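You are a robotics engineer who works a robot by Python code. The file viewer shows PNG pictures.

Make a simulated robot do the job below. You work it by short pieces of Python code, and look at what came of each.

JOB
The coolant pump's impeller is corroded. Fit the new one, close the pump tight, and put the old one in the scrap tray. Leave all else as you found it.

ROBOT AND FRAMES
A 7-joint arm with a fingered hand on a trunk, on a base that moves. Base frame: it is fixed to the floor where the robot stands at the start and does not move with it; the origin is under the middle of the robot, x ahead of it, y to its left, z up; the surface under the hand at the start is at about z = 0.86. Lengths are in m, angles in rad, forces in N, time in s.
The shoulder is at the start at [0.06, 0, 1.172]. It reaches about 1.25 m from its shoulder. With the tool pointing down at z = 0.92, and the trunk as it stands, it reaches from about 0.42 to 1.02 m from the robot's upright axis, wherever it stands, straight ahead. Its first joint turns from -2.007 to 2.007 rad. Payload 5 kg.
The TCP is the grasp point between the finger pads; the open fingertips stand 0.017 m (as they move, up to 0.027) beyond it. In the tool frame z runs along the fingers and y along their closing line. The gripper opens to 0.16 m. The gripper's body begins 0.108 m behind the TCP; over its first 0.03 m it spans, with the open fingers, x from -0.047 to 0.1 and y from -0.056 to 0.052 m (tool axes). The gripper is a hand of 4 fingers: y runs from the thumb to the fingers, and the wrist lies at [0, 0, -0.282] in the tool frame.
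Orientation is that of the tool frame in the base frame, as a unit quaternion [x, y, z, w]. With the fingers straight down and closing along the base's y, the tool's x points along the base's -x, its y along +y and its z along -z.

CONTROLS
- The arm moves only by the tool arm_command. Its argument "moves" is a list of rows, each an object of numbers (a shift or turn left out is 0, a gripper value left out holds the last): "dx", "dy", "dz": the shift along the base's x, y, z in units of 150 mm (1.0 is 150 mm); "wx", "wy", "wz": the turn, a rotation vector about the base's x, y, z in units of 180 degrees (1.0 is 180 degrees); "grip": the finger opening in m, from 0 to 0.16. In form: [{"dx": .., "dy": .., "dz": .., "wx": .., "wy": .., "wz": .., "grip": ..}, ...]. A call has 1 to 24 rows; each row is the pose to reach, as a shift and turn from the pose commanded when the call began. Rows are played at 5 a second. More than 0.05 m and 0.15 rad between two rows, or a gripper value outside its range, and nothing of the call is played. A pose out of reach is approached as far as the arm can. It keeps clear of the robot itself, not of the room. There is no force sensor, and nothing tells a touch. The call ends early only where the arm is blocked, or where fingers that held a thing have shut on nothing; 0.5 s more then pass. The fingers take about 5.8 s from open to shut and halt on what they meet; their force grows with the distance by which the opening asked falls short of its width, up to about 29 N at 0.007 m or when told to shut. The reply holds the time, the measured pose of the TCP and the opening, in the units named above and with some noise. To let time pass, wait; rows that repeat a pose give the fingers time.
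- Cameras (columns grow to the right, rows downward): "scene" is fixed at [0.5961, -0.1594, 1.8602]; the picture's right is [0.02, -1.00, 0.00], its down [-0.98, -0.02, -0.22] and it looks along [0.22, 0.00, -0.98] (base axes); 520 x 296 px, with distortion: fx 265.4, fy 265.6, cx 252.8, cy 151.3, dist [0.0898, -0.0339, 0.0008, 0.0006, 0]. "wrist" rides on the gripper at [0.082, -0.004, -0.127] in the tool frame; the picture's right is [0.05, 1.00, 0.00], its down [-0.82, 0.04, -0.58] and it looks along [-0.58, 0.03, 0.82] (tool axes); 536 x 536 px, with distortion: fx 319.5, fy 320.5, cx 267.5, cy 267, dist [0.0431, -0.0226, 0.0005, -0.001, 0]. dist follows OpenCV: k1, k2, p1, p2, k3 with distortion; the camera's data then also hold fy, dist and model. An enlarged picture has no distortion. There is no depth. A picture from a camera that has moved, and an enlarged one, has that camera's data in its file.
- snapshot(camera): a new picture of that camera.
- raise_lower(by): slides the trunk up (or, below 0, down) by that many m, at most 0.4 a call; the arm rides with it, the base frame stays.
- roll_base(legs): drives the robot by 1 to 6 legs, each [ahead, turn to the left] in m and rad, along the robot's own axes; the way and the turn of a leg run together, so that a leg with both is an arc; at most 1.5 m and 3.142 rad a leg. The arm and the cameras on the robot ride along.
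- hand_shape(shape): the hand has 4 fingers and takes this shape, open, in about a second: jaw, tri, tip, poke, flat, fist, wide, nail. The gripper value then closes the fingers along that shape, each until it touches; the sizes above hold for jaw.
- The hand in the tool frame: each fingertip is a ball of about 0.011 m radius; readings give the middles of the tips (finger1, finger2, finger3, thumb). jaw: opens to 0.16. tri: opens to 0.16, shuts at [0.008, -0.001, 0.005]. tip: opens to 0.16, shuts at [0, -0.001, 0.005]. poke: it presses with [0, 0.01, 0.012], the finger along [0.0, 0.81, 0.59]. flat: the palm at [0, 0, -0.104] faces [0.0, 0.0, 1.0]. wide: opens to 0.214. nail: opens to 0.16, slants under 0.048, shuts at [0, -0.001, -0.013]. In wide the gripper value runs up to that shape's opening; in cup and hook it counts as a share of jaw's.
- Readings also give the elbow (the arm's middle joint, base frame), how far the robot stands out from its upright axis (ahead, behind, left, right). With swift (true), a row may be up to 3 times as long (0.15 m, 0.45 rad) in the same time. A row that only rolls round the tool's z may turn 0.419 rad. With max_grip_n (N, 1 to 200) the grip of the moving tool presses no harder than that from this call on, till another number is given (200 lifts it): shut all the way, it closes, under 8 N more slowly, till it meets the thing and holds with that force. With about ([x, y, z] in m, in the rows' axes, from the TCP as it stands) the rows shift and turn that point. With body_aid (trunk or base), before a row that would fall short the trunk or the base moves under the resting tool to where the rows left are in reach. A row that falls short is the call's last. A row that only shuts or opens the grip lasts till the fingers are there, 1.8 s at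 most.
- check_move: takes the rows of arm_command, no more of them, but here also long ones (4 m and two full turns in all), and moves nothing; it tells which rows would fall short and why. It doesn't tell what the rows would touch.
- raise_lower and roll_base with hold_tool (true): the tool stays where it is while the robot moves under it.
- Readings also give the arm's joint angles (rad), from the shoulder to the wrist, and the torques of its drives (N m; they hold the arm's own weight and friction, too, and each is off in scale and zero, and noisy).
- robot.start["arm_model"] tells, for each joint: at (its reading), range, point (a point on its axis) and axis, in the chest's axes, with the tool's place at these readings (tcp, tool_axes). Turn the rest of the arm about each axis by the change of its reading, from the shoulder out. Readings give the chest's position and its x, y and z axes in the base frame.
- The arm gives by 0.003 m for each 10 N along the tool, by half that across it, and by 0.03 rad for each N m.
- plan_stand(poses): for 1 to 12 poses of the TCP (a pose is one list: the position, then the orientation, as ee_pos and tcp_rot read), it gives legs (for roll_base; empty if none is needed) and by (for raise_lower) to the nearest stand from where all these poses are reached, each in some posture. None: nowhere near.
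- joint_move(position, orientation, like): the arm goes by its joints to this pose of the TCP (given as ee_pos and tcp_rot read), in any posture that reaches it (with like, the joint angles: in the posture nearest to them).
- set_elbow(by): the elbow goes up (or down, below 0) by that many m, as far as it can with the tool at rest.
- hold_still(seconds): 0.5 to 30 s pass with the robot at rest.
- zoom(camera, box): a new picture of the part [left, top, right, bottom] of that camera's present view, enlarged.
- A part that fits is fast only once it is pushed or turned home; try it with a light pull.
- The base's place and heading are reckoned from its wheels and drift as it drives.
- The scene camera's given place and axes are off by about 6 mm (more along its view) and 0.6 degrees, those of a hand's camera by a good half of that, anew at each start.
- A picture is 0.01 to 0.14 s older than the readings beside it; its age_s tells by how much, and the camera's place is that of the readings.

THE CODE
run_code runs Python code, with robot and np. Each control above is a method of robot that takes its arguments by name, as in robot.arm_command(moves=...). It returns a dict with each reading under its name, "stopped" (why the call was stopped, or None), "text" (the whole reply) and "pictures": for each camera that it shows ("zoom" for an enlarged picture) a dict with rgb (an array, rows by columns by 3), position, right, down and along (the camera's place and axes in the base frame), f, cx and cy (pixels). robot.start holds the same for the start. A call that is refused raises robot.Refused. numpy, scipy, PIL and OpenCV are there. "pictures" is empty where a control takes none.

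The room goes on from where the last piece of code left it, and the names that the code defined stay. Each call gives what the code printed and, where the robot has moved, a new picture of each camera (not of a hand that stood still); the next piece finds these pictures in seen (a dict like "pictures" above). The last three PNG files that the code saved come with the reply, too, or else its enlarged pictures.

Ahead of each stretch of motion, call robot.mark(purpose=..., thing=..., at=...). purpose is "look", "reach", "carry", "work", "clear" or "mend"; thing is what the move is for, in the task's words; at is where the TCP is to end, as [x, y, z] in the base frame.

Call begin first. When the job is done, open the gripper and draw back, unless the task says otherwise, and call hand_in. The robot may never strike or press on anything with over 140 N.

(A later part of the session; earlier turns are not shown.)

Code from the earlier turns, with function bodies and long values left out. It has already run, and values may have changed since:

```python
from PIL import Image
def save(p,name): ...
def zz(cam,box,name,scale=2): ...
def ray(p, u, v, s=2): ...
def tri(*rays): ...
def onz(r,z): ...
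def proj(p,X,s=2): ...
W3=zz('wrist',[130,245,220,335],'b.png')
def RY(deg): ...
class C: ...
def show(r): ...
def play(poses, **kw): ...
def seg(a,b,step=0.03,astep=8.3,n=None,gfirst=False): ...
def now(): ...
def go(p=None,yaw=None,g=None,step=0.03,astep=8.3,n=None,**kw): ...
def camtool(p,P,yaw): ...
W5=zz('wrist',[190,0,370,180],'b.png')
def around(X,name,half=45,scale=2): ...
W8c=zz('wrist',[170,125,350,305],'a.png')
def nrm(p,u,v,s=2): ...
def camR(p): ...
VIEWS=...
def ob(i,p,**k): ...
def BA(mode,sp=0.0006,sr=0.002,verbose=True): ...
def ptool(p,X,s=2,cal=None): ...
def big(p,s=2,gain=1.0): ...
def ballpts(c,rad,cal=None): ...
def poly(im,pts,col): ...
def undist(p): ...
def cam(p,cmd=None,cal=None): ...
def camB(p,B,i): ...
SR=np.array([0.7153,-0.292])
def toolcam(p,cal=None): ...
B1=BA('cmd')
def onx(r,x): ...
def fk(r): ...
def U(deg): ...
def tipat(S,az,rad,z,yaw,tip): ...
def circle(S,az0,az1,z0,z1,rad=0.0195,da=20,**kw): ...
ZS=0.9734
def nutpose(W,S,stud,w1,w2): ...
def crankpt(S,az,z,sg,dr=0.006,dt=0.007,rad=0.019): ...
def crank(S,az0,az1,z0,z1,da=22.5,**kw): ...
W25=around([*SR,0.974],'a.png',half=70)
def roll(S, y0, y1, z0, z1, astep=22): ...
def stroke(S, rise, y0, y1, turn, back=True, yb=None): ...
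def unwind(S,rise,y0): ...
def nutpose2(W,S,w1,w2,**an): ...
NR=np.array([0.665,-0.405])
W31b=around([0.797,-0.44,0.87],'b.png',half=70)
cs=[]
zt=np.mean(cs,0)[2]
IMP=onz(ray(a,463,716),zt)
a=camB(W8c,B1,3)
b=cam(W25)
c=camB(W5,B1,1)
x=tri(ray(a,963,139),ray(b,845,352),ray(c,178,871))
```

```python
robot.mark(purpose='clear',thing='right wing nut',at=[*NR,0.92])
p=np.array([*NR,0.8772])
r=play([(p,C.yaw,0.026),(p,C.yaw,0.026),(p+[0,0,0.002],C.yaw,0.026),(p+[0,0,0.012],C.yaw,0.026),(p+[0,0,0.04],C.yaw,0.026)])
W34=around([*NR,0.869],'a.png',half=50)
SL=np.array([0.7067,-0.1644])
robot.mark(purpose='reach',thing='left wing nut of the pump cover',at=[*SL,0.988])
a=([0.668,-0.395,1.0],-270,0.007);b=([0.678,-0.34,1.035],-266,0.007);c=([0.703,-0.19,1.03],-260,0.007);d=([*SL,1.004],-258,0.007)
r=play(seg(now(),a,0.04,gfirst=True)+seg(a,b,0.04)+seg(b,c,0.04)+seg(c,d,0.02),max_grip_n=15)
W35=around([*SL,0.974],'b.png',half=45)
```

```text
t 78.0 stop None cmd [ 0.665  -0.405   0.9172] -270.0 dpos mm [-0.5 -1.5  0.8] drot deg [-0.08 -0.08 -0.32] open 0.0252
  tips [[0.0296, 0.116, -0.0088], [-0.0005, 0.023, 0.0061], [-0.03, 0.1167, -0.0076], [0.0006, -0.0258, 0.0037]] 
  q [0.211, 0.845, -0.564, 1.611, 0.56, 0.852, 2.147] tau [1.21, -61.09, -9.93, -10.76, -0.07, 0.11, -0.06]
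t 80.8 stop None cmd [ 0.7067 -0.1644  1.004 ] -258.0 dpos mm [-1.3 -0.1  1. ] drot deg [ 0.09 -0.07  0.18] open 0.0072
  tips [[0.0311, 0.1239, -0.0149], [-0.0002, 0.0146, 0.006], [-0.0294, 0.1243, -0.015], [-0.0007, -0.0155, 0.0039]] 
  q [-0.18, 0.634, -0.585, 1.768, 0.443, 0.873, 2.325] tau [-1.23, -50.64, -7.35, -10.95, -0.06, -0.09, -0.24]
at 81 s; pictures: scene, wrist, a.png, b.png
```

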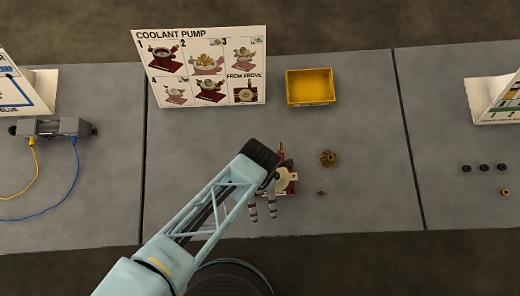

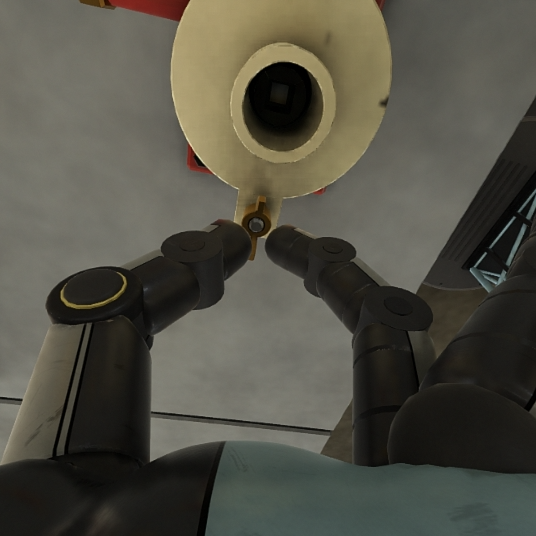

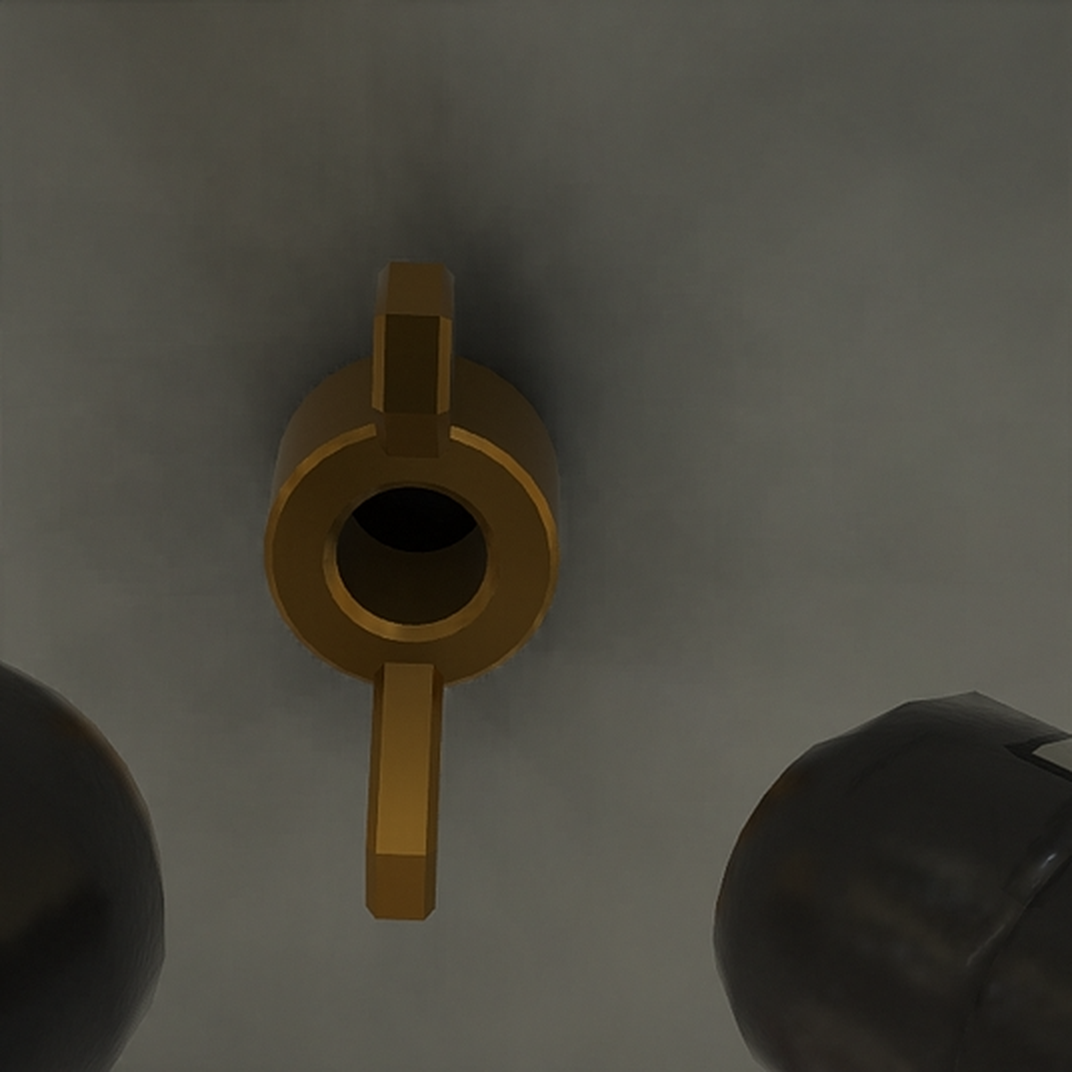

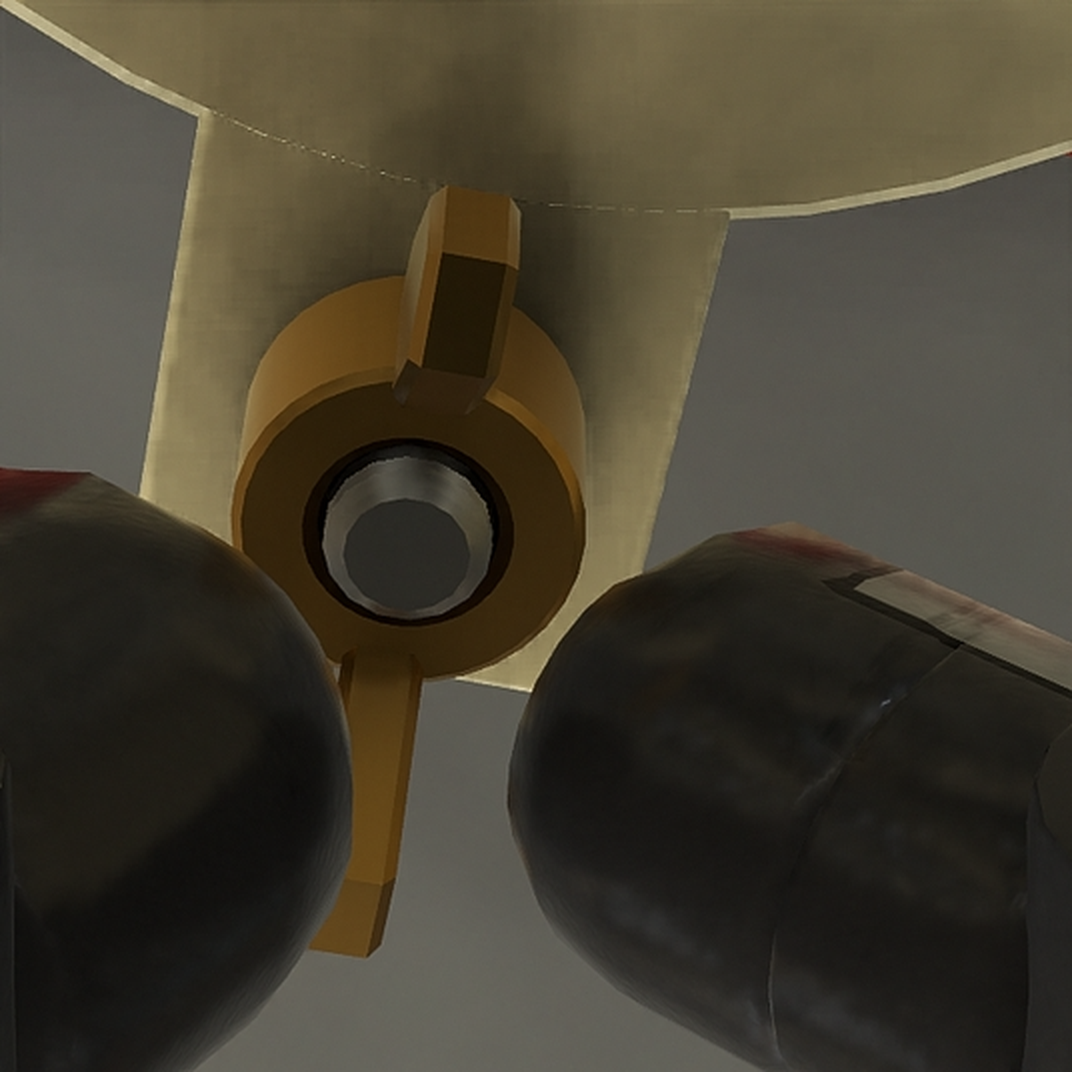

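```python
x=onz(ray(cam(W35),407,556),ZS);print('studL',x,'nutR',onz(ray(cam(W34),411,561),0.8712))
SL=(SL+x[:2])/2;print(SL)
robot.mark(purpose='work',thing='left wing nut: unscrew',at=[*SL,0.988])
p=np.array([*SL,0.9878])
r=play([(p+[0,0,0.006],-256,C.g),(p,-252,C.g),(p,-245,C.g)]+seg((p,-245,C.g),(p,-205,C.g),astep=10))
W36=around([*SL,0.974],'a.png',half=70)
```

```text
studL [ 0.7076 -0.1625  0.9734] nutR [ 0.6673 -0.4046  0.8712]
[ 0.7071 -0.1634]
t 82.7 stop None cmd [ 0.7071 -0.1634  0.9878] -205.0 dpos mm [1.3 0.5 1.3] drot deg [0.   0.   0.04] open 0.0078
  tips [[0.0311, 0.1239, -0.0149], [0.0008, 0.0152, 0.0074], [-0.0294, 0.1243, -0.015], [-0.0007, -0.0155, 0.0039]] 
  q [-0.023, 0.607, -0.358, 1.772, 0.276, 0.81, 1.536] tau [-0.73, -52.6, -5.37, -12.51, 0.21, -0.17, -0.23]
at 83 s; pictures: scene, wrist, a.png
```

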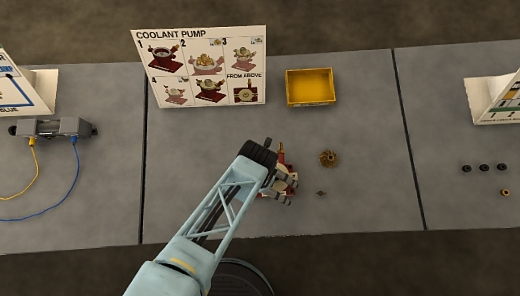

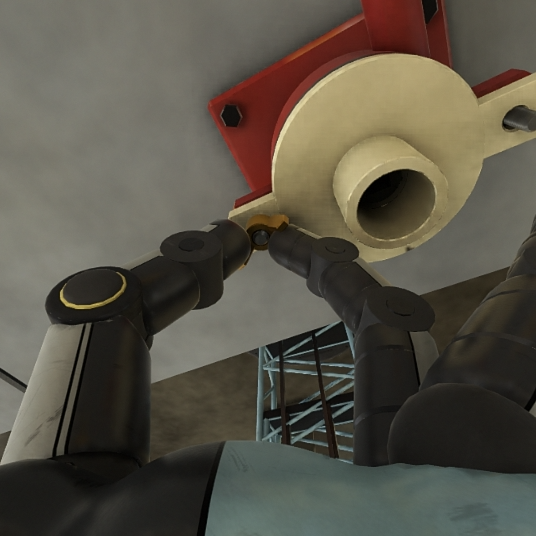

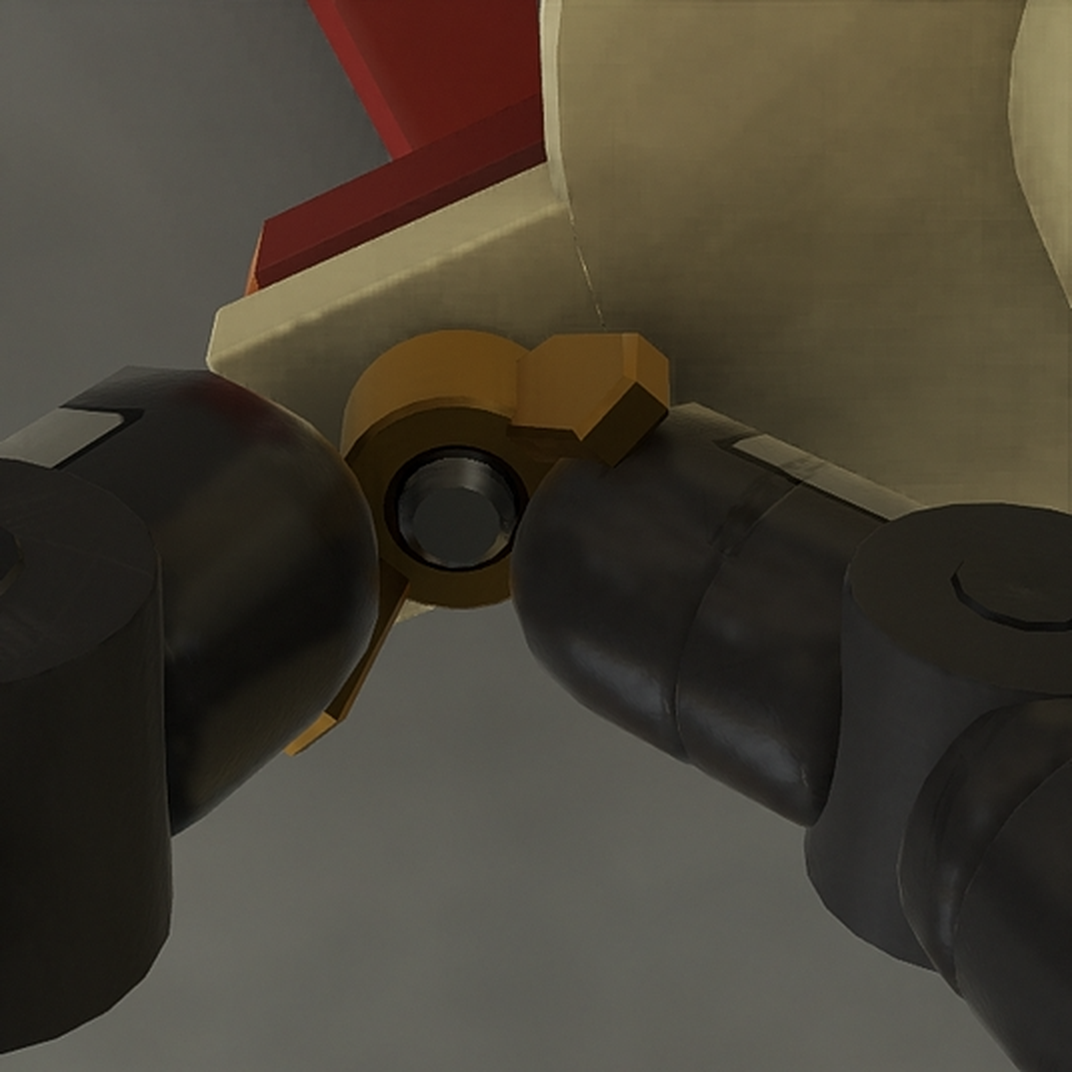

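```python
r=play(roll(SL,C.yaw,88,0,0.9888,astep=23))
W=unwind(SL,0.0011,-292); Image.open('b.png').save('c.png')
W37=stroke(SL,0.0011,-292,88,0.00125)
```

```text
t 86.1 stop None cmd [ 0.7071 -0.1634  0.9888] 88.0 dpos mm [-0.2  1.   1.6] drot deg [-0.08 -0.08  0.22] open 0.007
  tips [[0.0311, 0.1239, -0.0149], [0.0003, 0.0151, 0.0061], [-0.0302, 0.125, -0.015], [-0.0007, -0.0155, 0.0039]] 
  q [0.866, 0.766, 0.878, 1.773, -0.716, 0.953, -2.798] tau [-0.93, -48.89, 14.22, -9.89, 0.67, 0.11, -0.23]
t 90.5 stop None cmd [ 0.7071 -0.1634  1.0046] -292.0 dpos mm [0.6 0.6 1.4] drot deg [ 0.03  0.16 -0.33] open 0.0084
  tips [[0.0311, 0.1239, -0.0149], [0.0003, 0.0151, 0.0061], [-0.0302, 0.125, -0.015], [0.0002, -0.0166, 0.0051]] 
  q [-0.253, 0.667, -0.688, 1.761, 0.522, 0.908, 2.868] tau [-0.63, -51.17, -9.99, -10.73, 0.09, 0.08, -0.2]
t 95.1 stop None cmd [ 0.7071 -0.1634  0.9895] 88.0 dpos mm [ 0.3 -0.1  1.7] drot deg [-0.09 -0.24  0.22] open 0.0074
  tips [[0.0311, 0.1239, -0.0149], [0.0006, 0.016, 0.0063], [-0.0302, 0.125, -0.015], [-0.0004, -0.0166, 0.0041]] 
  q [0.887, 0.785, 0.916, 1.772, -0.749, 0.97, -2.772] tau [-2.04, -47.98, 14.21, -7.36, 0.59, -0.02, -0.23]
t 99.5 stop None cmd [ 0.7071 -0.1634  1.0059] -292.0 dpos mm [-0.4  0.7  0.7] drot deg [ 0.16 -0.03 -0.33] open 0.0073
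  tips [[0.0311, 0.1239, -0.0149], [-0.0002, 0.0147, 0.0062], [-0.0302, 0.125, -0.015], [0.0002, -0.0173, 0.0047]] 
  q [-0.225, 0.651, -0.646, 1.765, 0.49, 0.892, 2.896] tau [0.53, -51.31, -8.73, -11.34, 0.02, -0.01, -0.16]
at 100 s; pictures: scene, wrist, c.png, a.png, b.png
```

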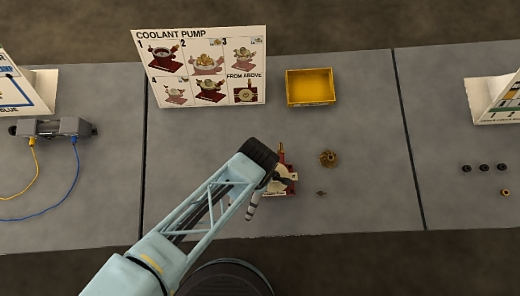

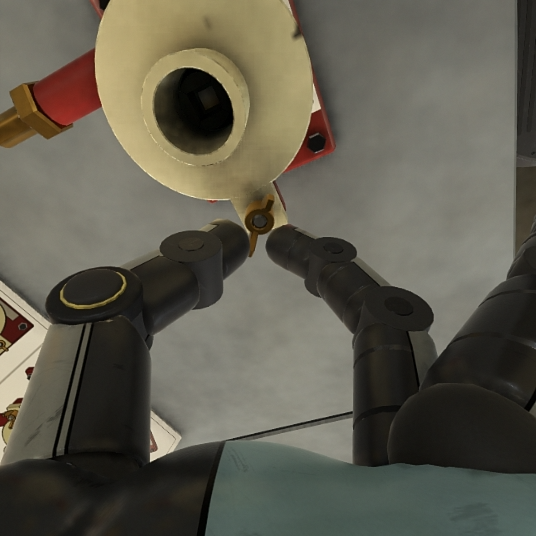

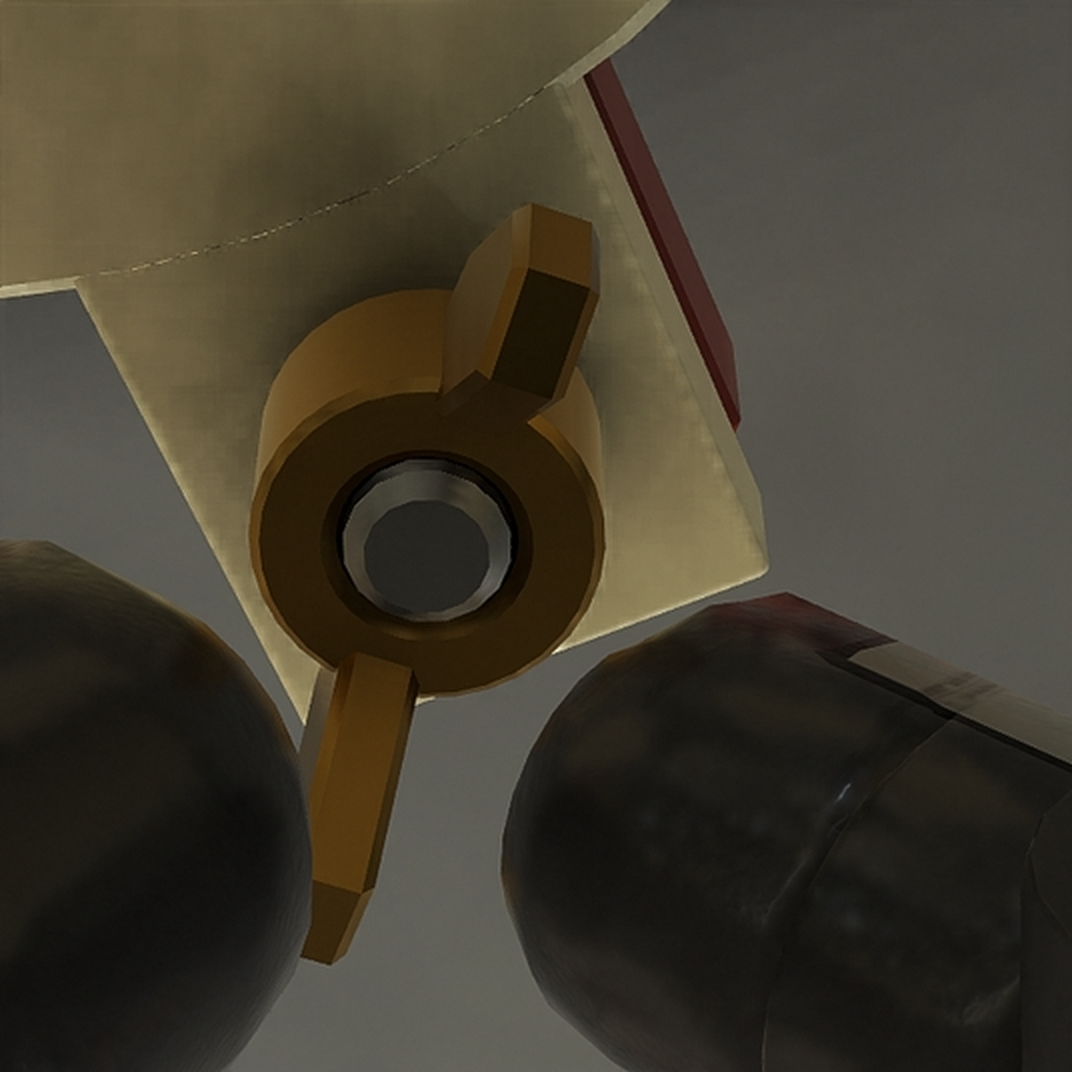

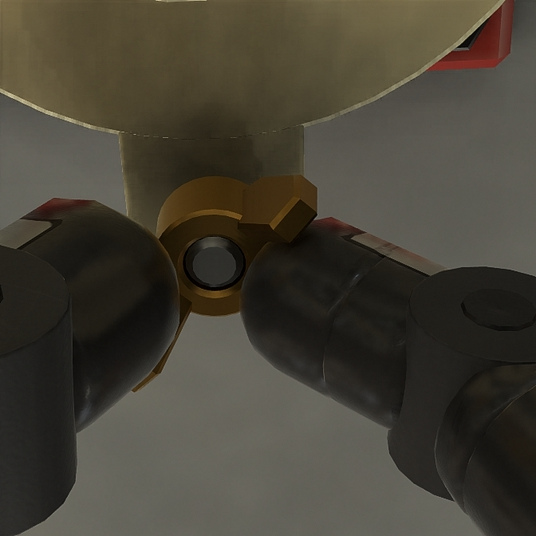

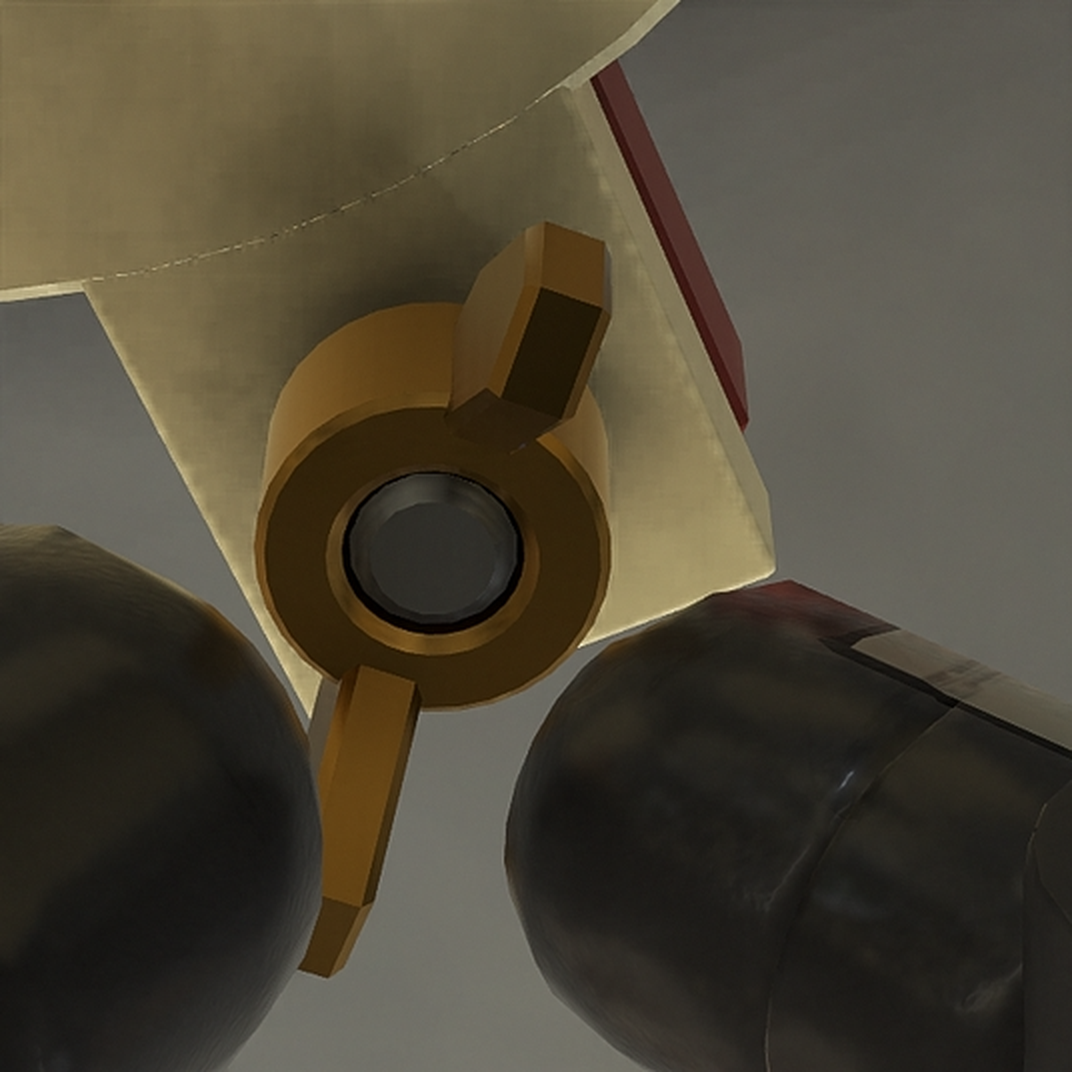

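```python
print(onz(ray(cam(W37),433,560),ZS),onz(ray(cam(W),426,558),ZS))
W38=stroke(SL,0.00235+0.0006,-292,88,0.00125)
print(robot.check_move(moves=[dict(wz=k/180) for k in (100,200,300,390,400,410)])['text'])
W39=stroke(SL,0.0036+0.0006,-292,104,0.00125,back=False)
```

```text
[ 0.7066 -0.1636  0.9734] [ 0.7059 -0.1648  0.9734]
t 104.2 stop None cmd [ 0.7071 -0.1634  0.9914] 88.0 dpos mm [0.8 1.4 3.1] drot deg [-0.   -0.16  0.22] open 0.006
  tips [[0.0311, 0.1239, -0.0149], [0.0006, 0.0137, 0.0069], [-0.0302, 0.125, -0.015], [0.0001, -0.0162, 0.0036]] 
  q [0.89, 0.784, 0.92, 1.77, -0.745, 0.976, -2.775] tau [0.68, -49.45, 13.01, -8.46, 0.19, -0.11, -0.19]
t 108.6 stop None cmd [ 0.7071 -0.1634  1.0077] -292.0 dpos mm [ 0.6 -0.7  0.3] drot deg [ 0.29 -0.22 -0.43] open 0.0075
  tips [[0.0311, 0.1239, -0.0149], [0.0006, 0.0137, 0.0069], [-0.0302, 0.125, -0.015], [-0.0007, -0.0167, 0.0038]] 
  q [-0.222, 0.646, -0.644, 1.765, 0.485, 0.894, 2.897] tau [-0.42, -50.15, -8.03, -12.1, 0.01, 0.27, -0.02]
Traceback (most recent call last):
  File "code42", line 3, in <module>
    print(robot.check_move(moves=[dict(wz=k/180) for k in (100,200,300,390,400,410)])['text'])
          ~~~~~~~~~~~~~~~~^^^^^^^^^^^^^^^^^^^^^^^^^^^^^^^^^^^^^^^^^^^^^^^^^^^^^^^^^^^
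Refused: 2.2777777777777777 is not a number from -2.22222 to 2.22222
at 109 s; pictures: scene, wrist, a.png, b.png
```

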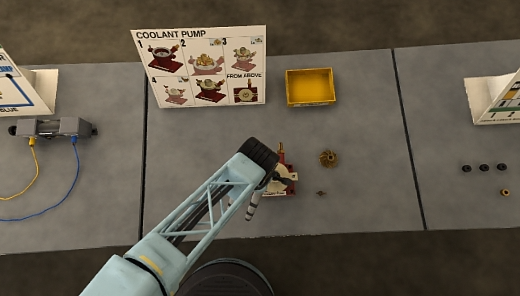

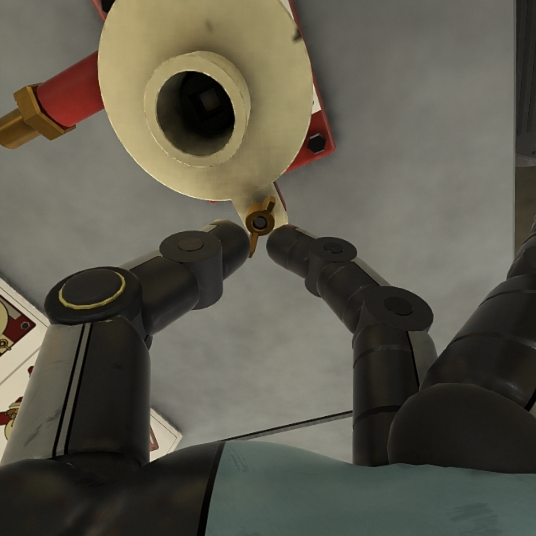

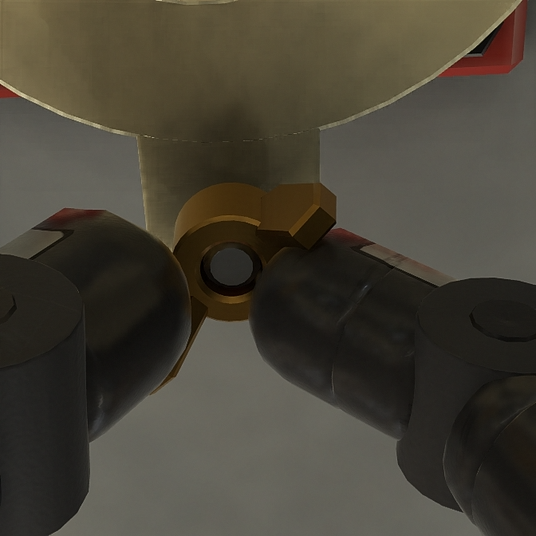

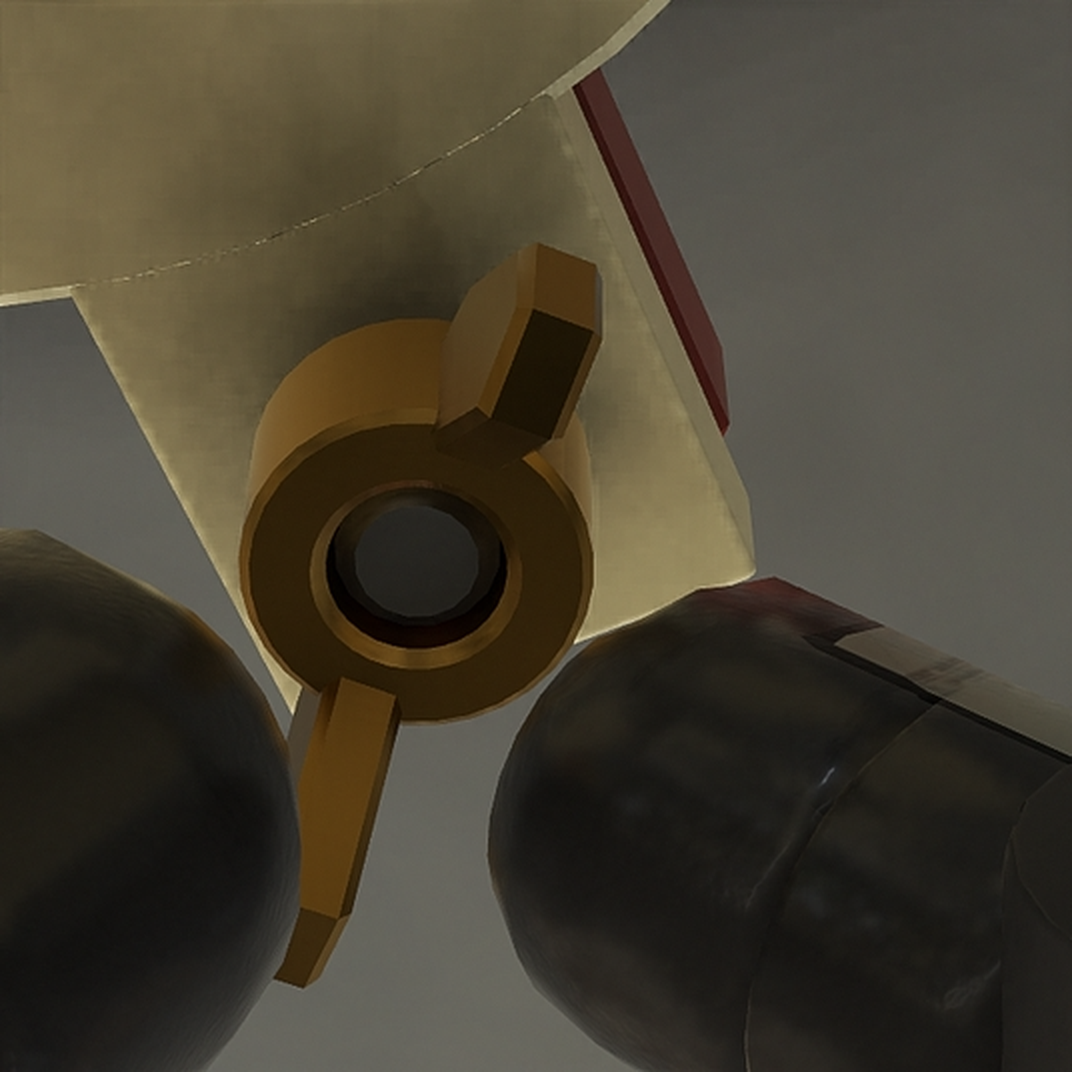

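```python
SL=np.array([0.7068,-0.1638])
print(robot.check_move(moves=[dict(wz=k/180) for k in (100,200,300,390,398)])['text'])
W39=stroke(SL,0.0036+0.0005,-292,104,0.00125,back=False)
robot.mark(purpose='reach',thing='left wing nut',at=[*SL,0.981])
a=(C.p.copy(),86,C.g);b=([*SL,0.991],62,0.027);c=([*SL,0.9807],58,0.027)
r=play([a]+seg(a,b,gfirst=True)+seg(b,c,n=3))
W40=around([*SL,0.974],'b.png',half=50)
```

```text
every row is in reach
fingertips at the last pose, as now bent (base frame): [[0.596, -0.226, 1.024], [0.694, -0.167, 1.002], [0.579, -0.168, 1.024], [0.724, -0.158, 1.005]]
t 113.4 stop None cmd [ 0.7068 -0.1638  0.9925] 104.0 dpos mm [1.7 1.5 0.4] drot deg [-0.11  0.23  0.38] open 0.009
  tips [[0.0311, 0.1239, -0.0149], [0.0006, 0.0139, 0.0059], [-0.0302, 0.125, -0.015], [0.0002, -0.0161, 0.0044]] 
  q [0.923, 0.819, 0.983, 1.768, -0.799, 1.014, -3.018] tau [-1.02, -50.14, 14.26, -8.54, 0.45, 0.08, -0.23]
t 115.1 stop None cmd [ 0.7068 -0.1638  0.9807] 58.0 dpos mm [1.9 0.5 2.8] drot deg [0.1  0.06 0.15] open 0.0273
  tips [[0.0311, 0.1239, -0.0149], [0.0002, 0.0232, 0.0055], [-0.0303, 0.125, -0.0158], [-0.0001, -0.0256, 0.0038]] 
  q [0.822, 0.749, 0.808, 1.773, -0.667, 0.918, -2.309] tau [0.04, -50.18, 9.46, -8.22, -0.01, 0.4, -0.24]
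at 115 s; pictures: scene, wrist, a.png, b.png
```

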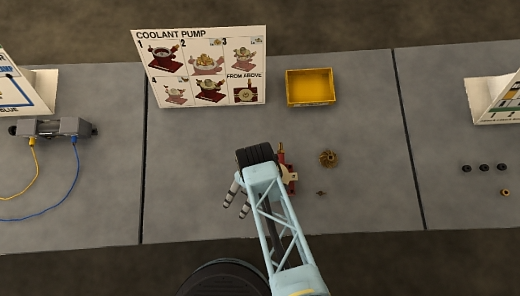

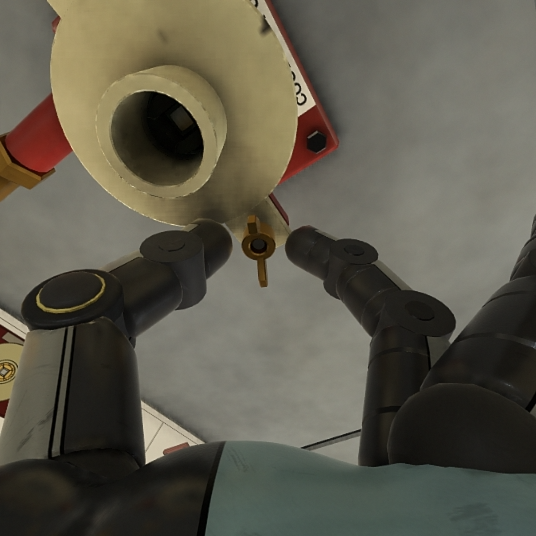

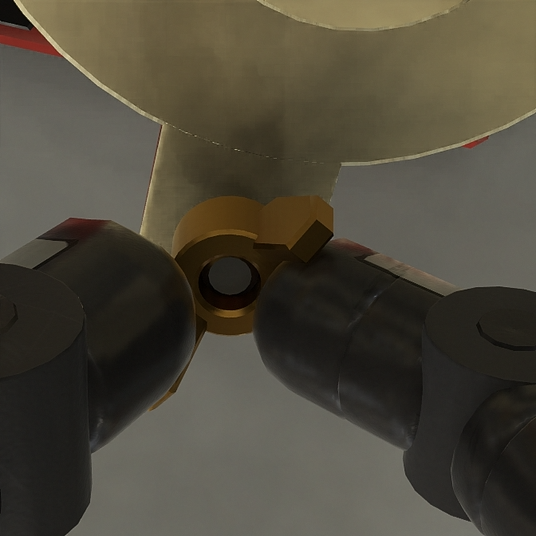

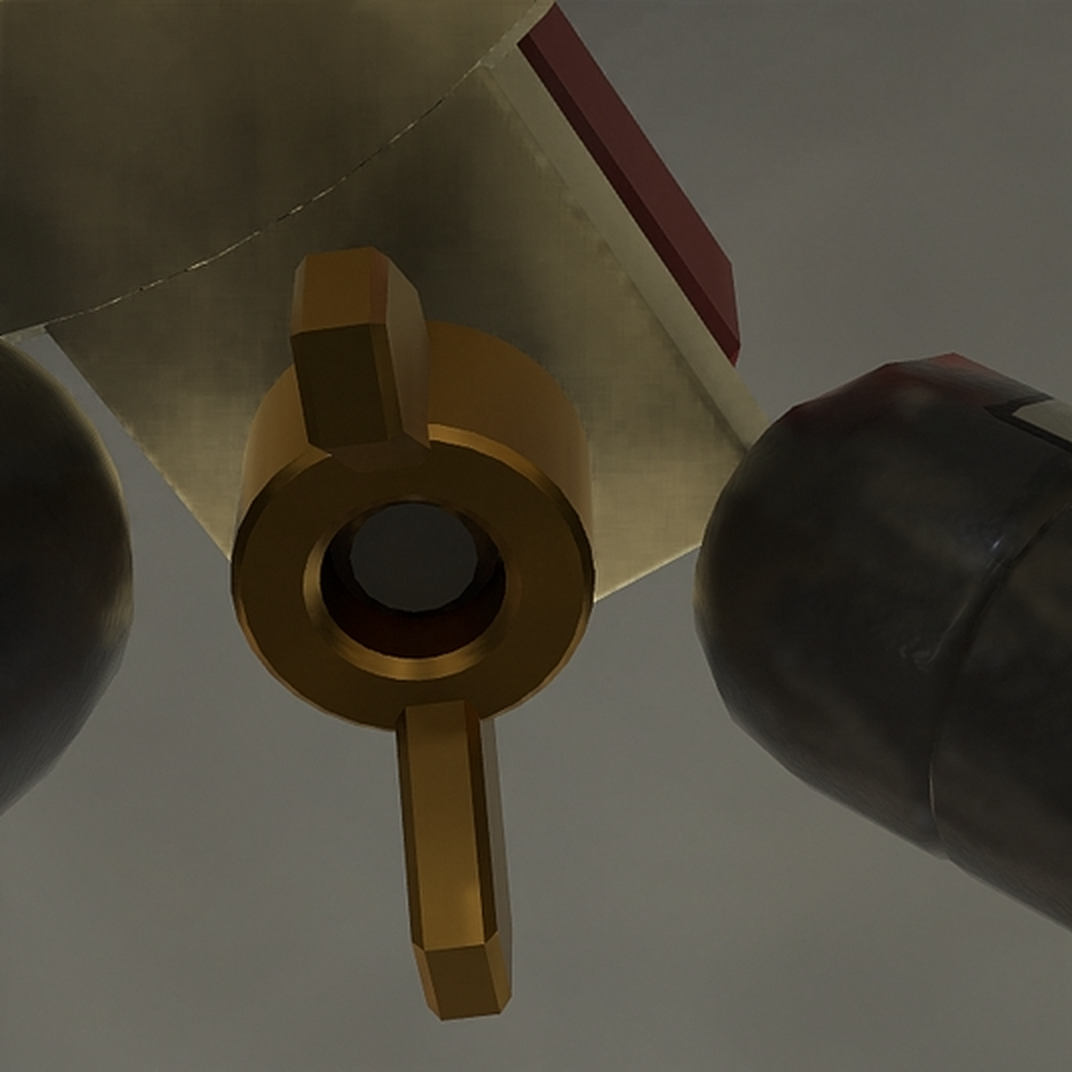

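```python
nutpose(W40,SL,(415,555),(464,983),(347,386))
r=go(g=0.008,max_grip_n=6)
robot.mark(purpose='work',thing='left wing nut: unscrew',at=[*SL,0.981])
r=go(yaw=100,astep=9)
W41=around([*SL,0.974],'a.png',half=50)
NL=np.array([0.645,-0.03])
robot.mark(purpose='carry',thing='left wing nut',at=[*NL,0.877])
r=go([*SL,0.986],step=0.003)
W42=around([*SL,0.974],'b.png',half=50)
```

```text
wingtop over stud 12.42 mm  az 69.1  span 31.9 err 0.02 camoff [1.2 0.8 0. ]
t 116.6 stop None cmd [ 0.7068 -0.1638  0.9807] 58.0 dpos mm [1.7 0.5 2.4] drot deg [0.   0.   0.31] open 0.0149
  tips [[0.03, 0.1134, -0.0046], [0.0, 0.0166, 0.0057], [-0.03, 0.1129, -0.0056], [0.0003, -0.0191, 0.002]] 
  q [0.822, 0.749, 0.806, 1.773, -0.667, 0.918, -2.309] tau [0.81, -49.2, 10.86, -11.04, 0.17, 0.18, -0.31]
t 118.1 stop None cmd [ 0.7068 -0.1638  0.9807] 100.0 dpos mm [0.5 1.1 1.9] drot deg [ 0.24  0.1  -0.18] open 0.0148
  tips [[0.0301, 0.0942, 0.0051], [0.0006, 0.0164, 0.0067], [-0.0298, 0.0942, 0.0038], [0.0003, -0.0191, 0.002]] 
  q [0.92, 0.831, 0.97, 1.775, -0.808, 0.995, -2.936] tau [-0.3, -52.94, 15.32, -9.23, 0.04, -0.2, -0.2]
t 118.9 stop None cmd [ 0.7068 -0.1638  0.986 ] 100.0 dpos mm [-0.4  1.6  0.6] drot deg [ 0.15  0.18 -0.18] open 0.0144
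  tips [[0.0301, 0.0942, 0.0051], [0.0006, 0.0164, 0.0067], [-0.0298, 0.0942, 0.0038], [0.0003, -0.0191, 0.002]] 
  q [0.922, 0.826, 0.974, 1.773, -0.805, 1.0, -2.937] tau [0.02, -54.12, 16.15, -11.32, 0.1, -0.02, -0.23]
at 119 s; pictures: scene, wrist, a.png, b.png
```

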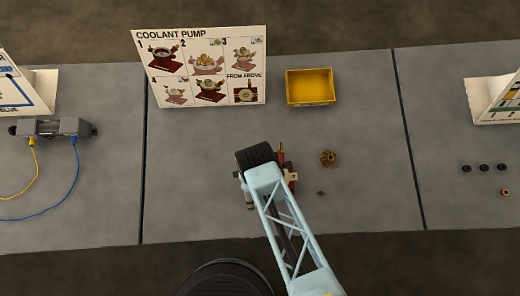

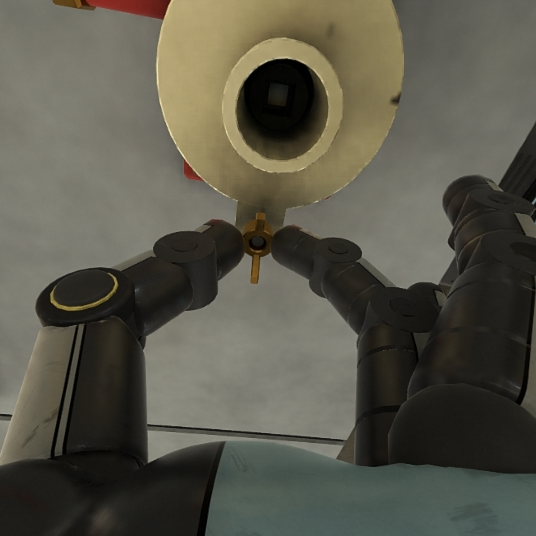

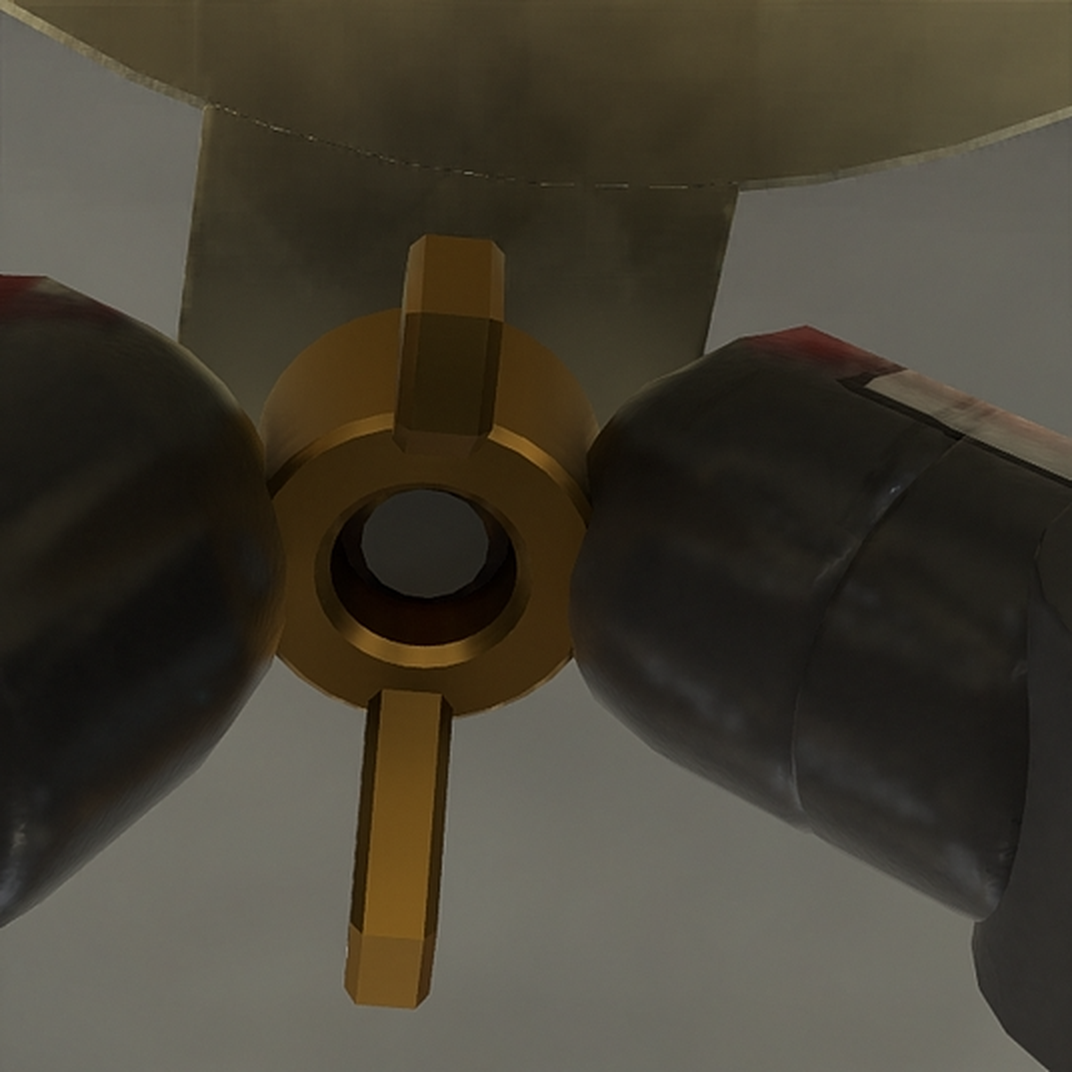

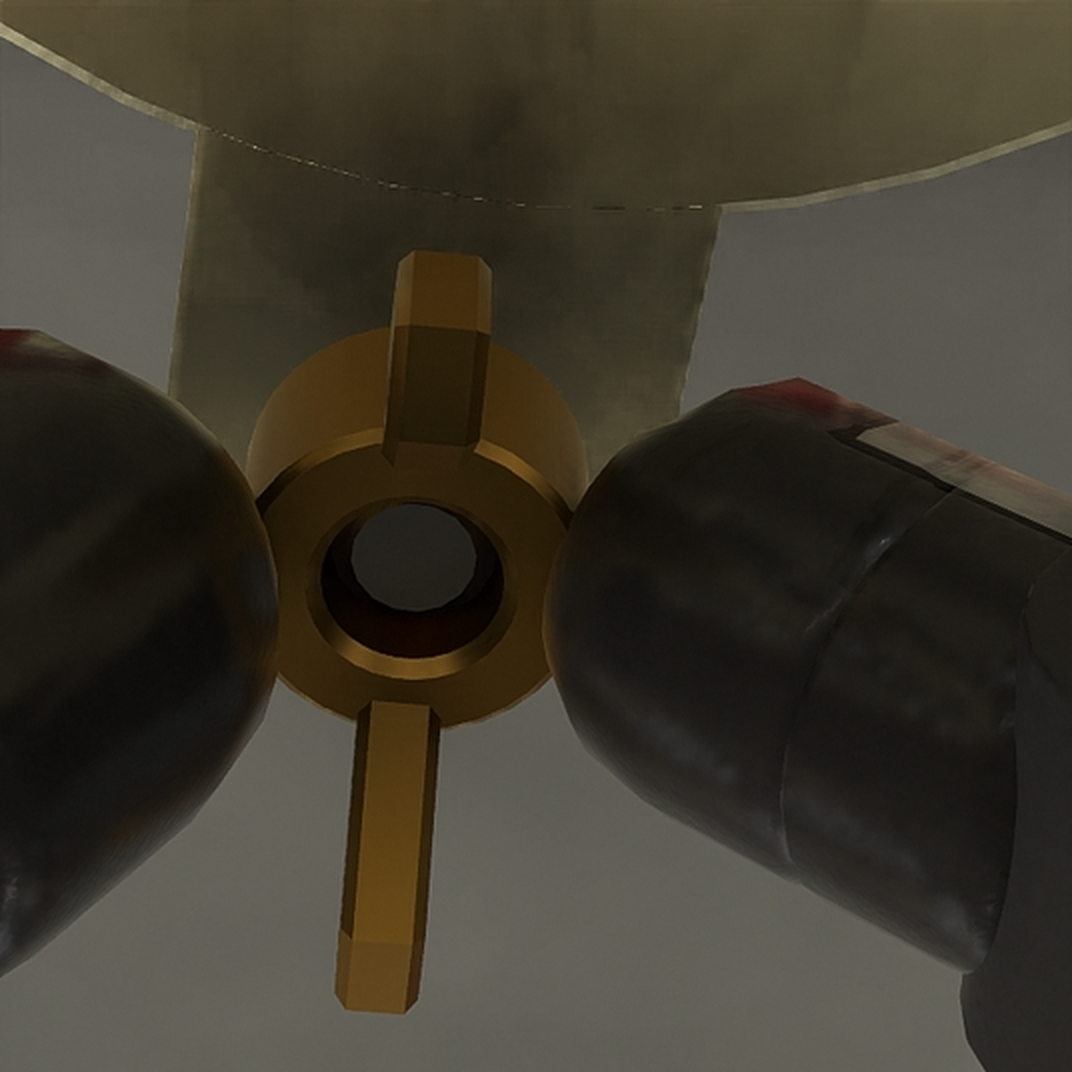

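```python
nutpose(W41,SL,(425,543),(389,971),(447,375));nutpose(W42,SL,(413,557),(379,976),(438,385))
robot.mark(purpose='work',thing='left wing nut: unscrew',at=[*SL,0.981])
p=np.array([*SL,1.0085]);g=0.027
rows=[(C.p+[0,0,0.002],100,g),(C.p+[0,0,0.008],98,g),(p-[0,0,0.005],92,g),(p,84,g)]+seg((p,84,g),(p,-72,g),astep=23)+seg((p,-72,g),([*SL,0.9812],-82,g),n=4)
r=play(rows)
r=go(g=0.008,max_grip_n=7)
W43=around([*SL,0.974],'a.png',half=50)
r=go(yaw=50,astep=12)
W44=around([*SL,0.974],'b.png',half=50)
```

```text
wingtop over stud 12.44 mm  az 97.1  span 31.8 err 0.07 camoff [-0.1  0.8  0. ]
wingtop over stud 12.44 mm  az 96.9  span 32.2 err 0.04 camoff [-0.  -0.2  0. ]
t 122.5 stop None cmd [ 0.7068 -0.1638  0.9812] -82.0 dpos mm [1.2 0.5 0.8] drot deg [-0.01  0.16  0.03] open 0.0267
  tips [[0.0295, 0.1242, -0.0138], [0.0007, 0.0235, 0.0056], [-0.0296, 0.1232, -0.0145], [0.0008, -0.0259, 0.0044]] 
  q [0.424, 0.606, 0.237, 1.77, -0.188, 0.792, -0.234] tau [0.06, -54.32, 3.53, -10.7, 0.14, -0.11, -0.38]
t 123.8 stop None cmd [ 0.7068 -0.1638  0.9812] -82.0 dpos mm [1.1 0.6 0.3] drot deg [-0.01  0.16  0.03] open 0.0152
  tips [[0.0301, 0.1134, -0.0049], [-0.0001, 0.0163, 0.0048], [-0.0301, 0.1154, -0.0068], [0.0002, -0.0198, 0.0035]] 
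  q [0.424, 0.606, 0.237, 1.772, -0.188, 0.792, -0.234] tau [0.12, -55.02, 3.04, -12.43, 0.07, -0.39, -0.25]
t 126.5 stop None cmd [ 0.7068 -0.1638  0.9812] 50.0 dpos mm [1.1 0.  2.3] drot deg [ 0.05 -0.1   0.31] open 0.0126
  tips [[0.0298, 0.0954, 0.0048], [0.0, 0.0168, 0.006], [-0.0301, 0.0951, 0.0054], [0.0005, -0.0179, 0.004]] 
  q [0.817, 0.742, 0.796, 1.775, -0.654, 0.909, -2.178] tau [-1.04, -48.67, 11.2, -8.79, 0.33, -0.21, -0.26]
at 126 s; pictures: scene, wrist, a.png, b.png
```

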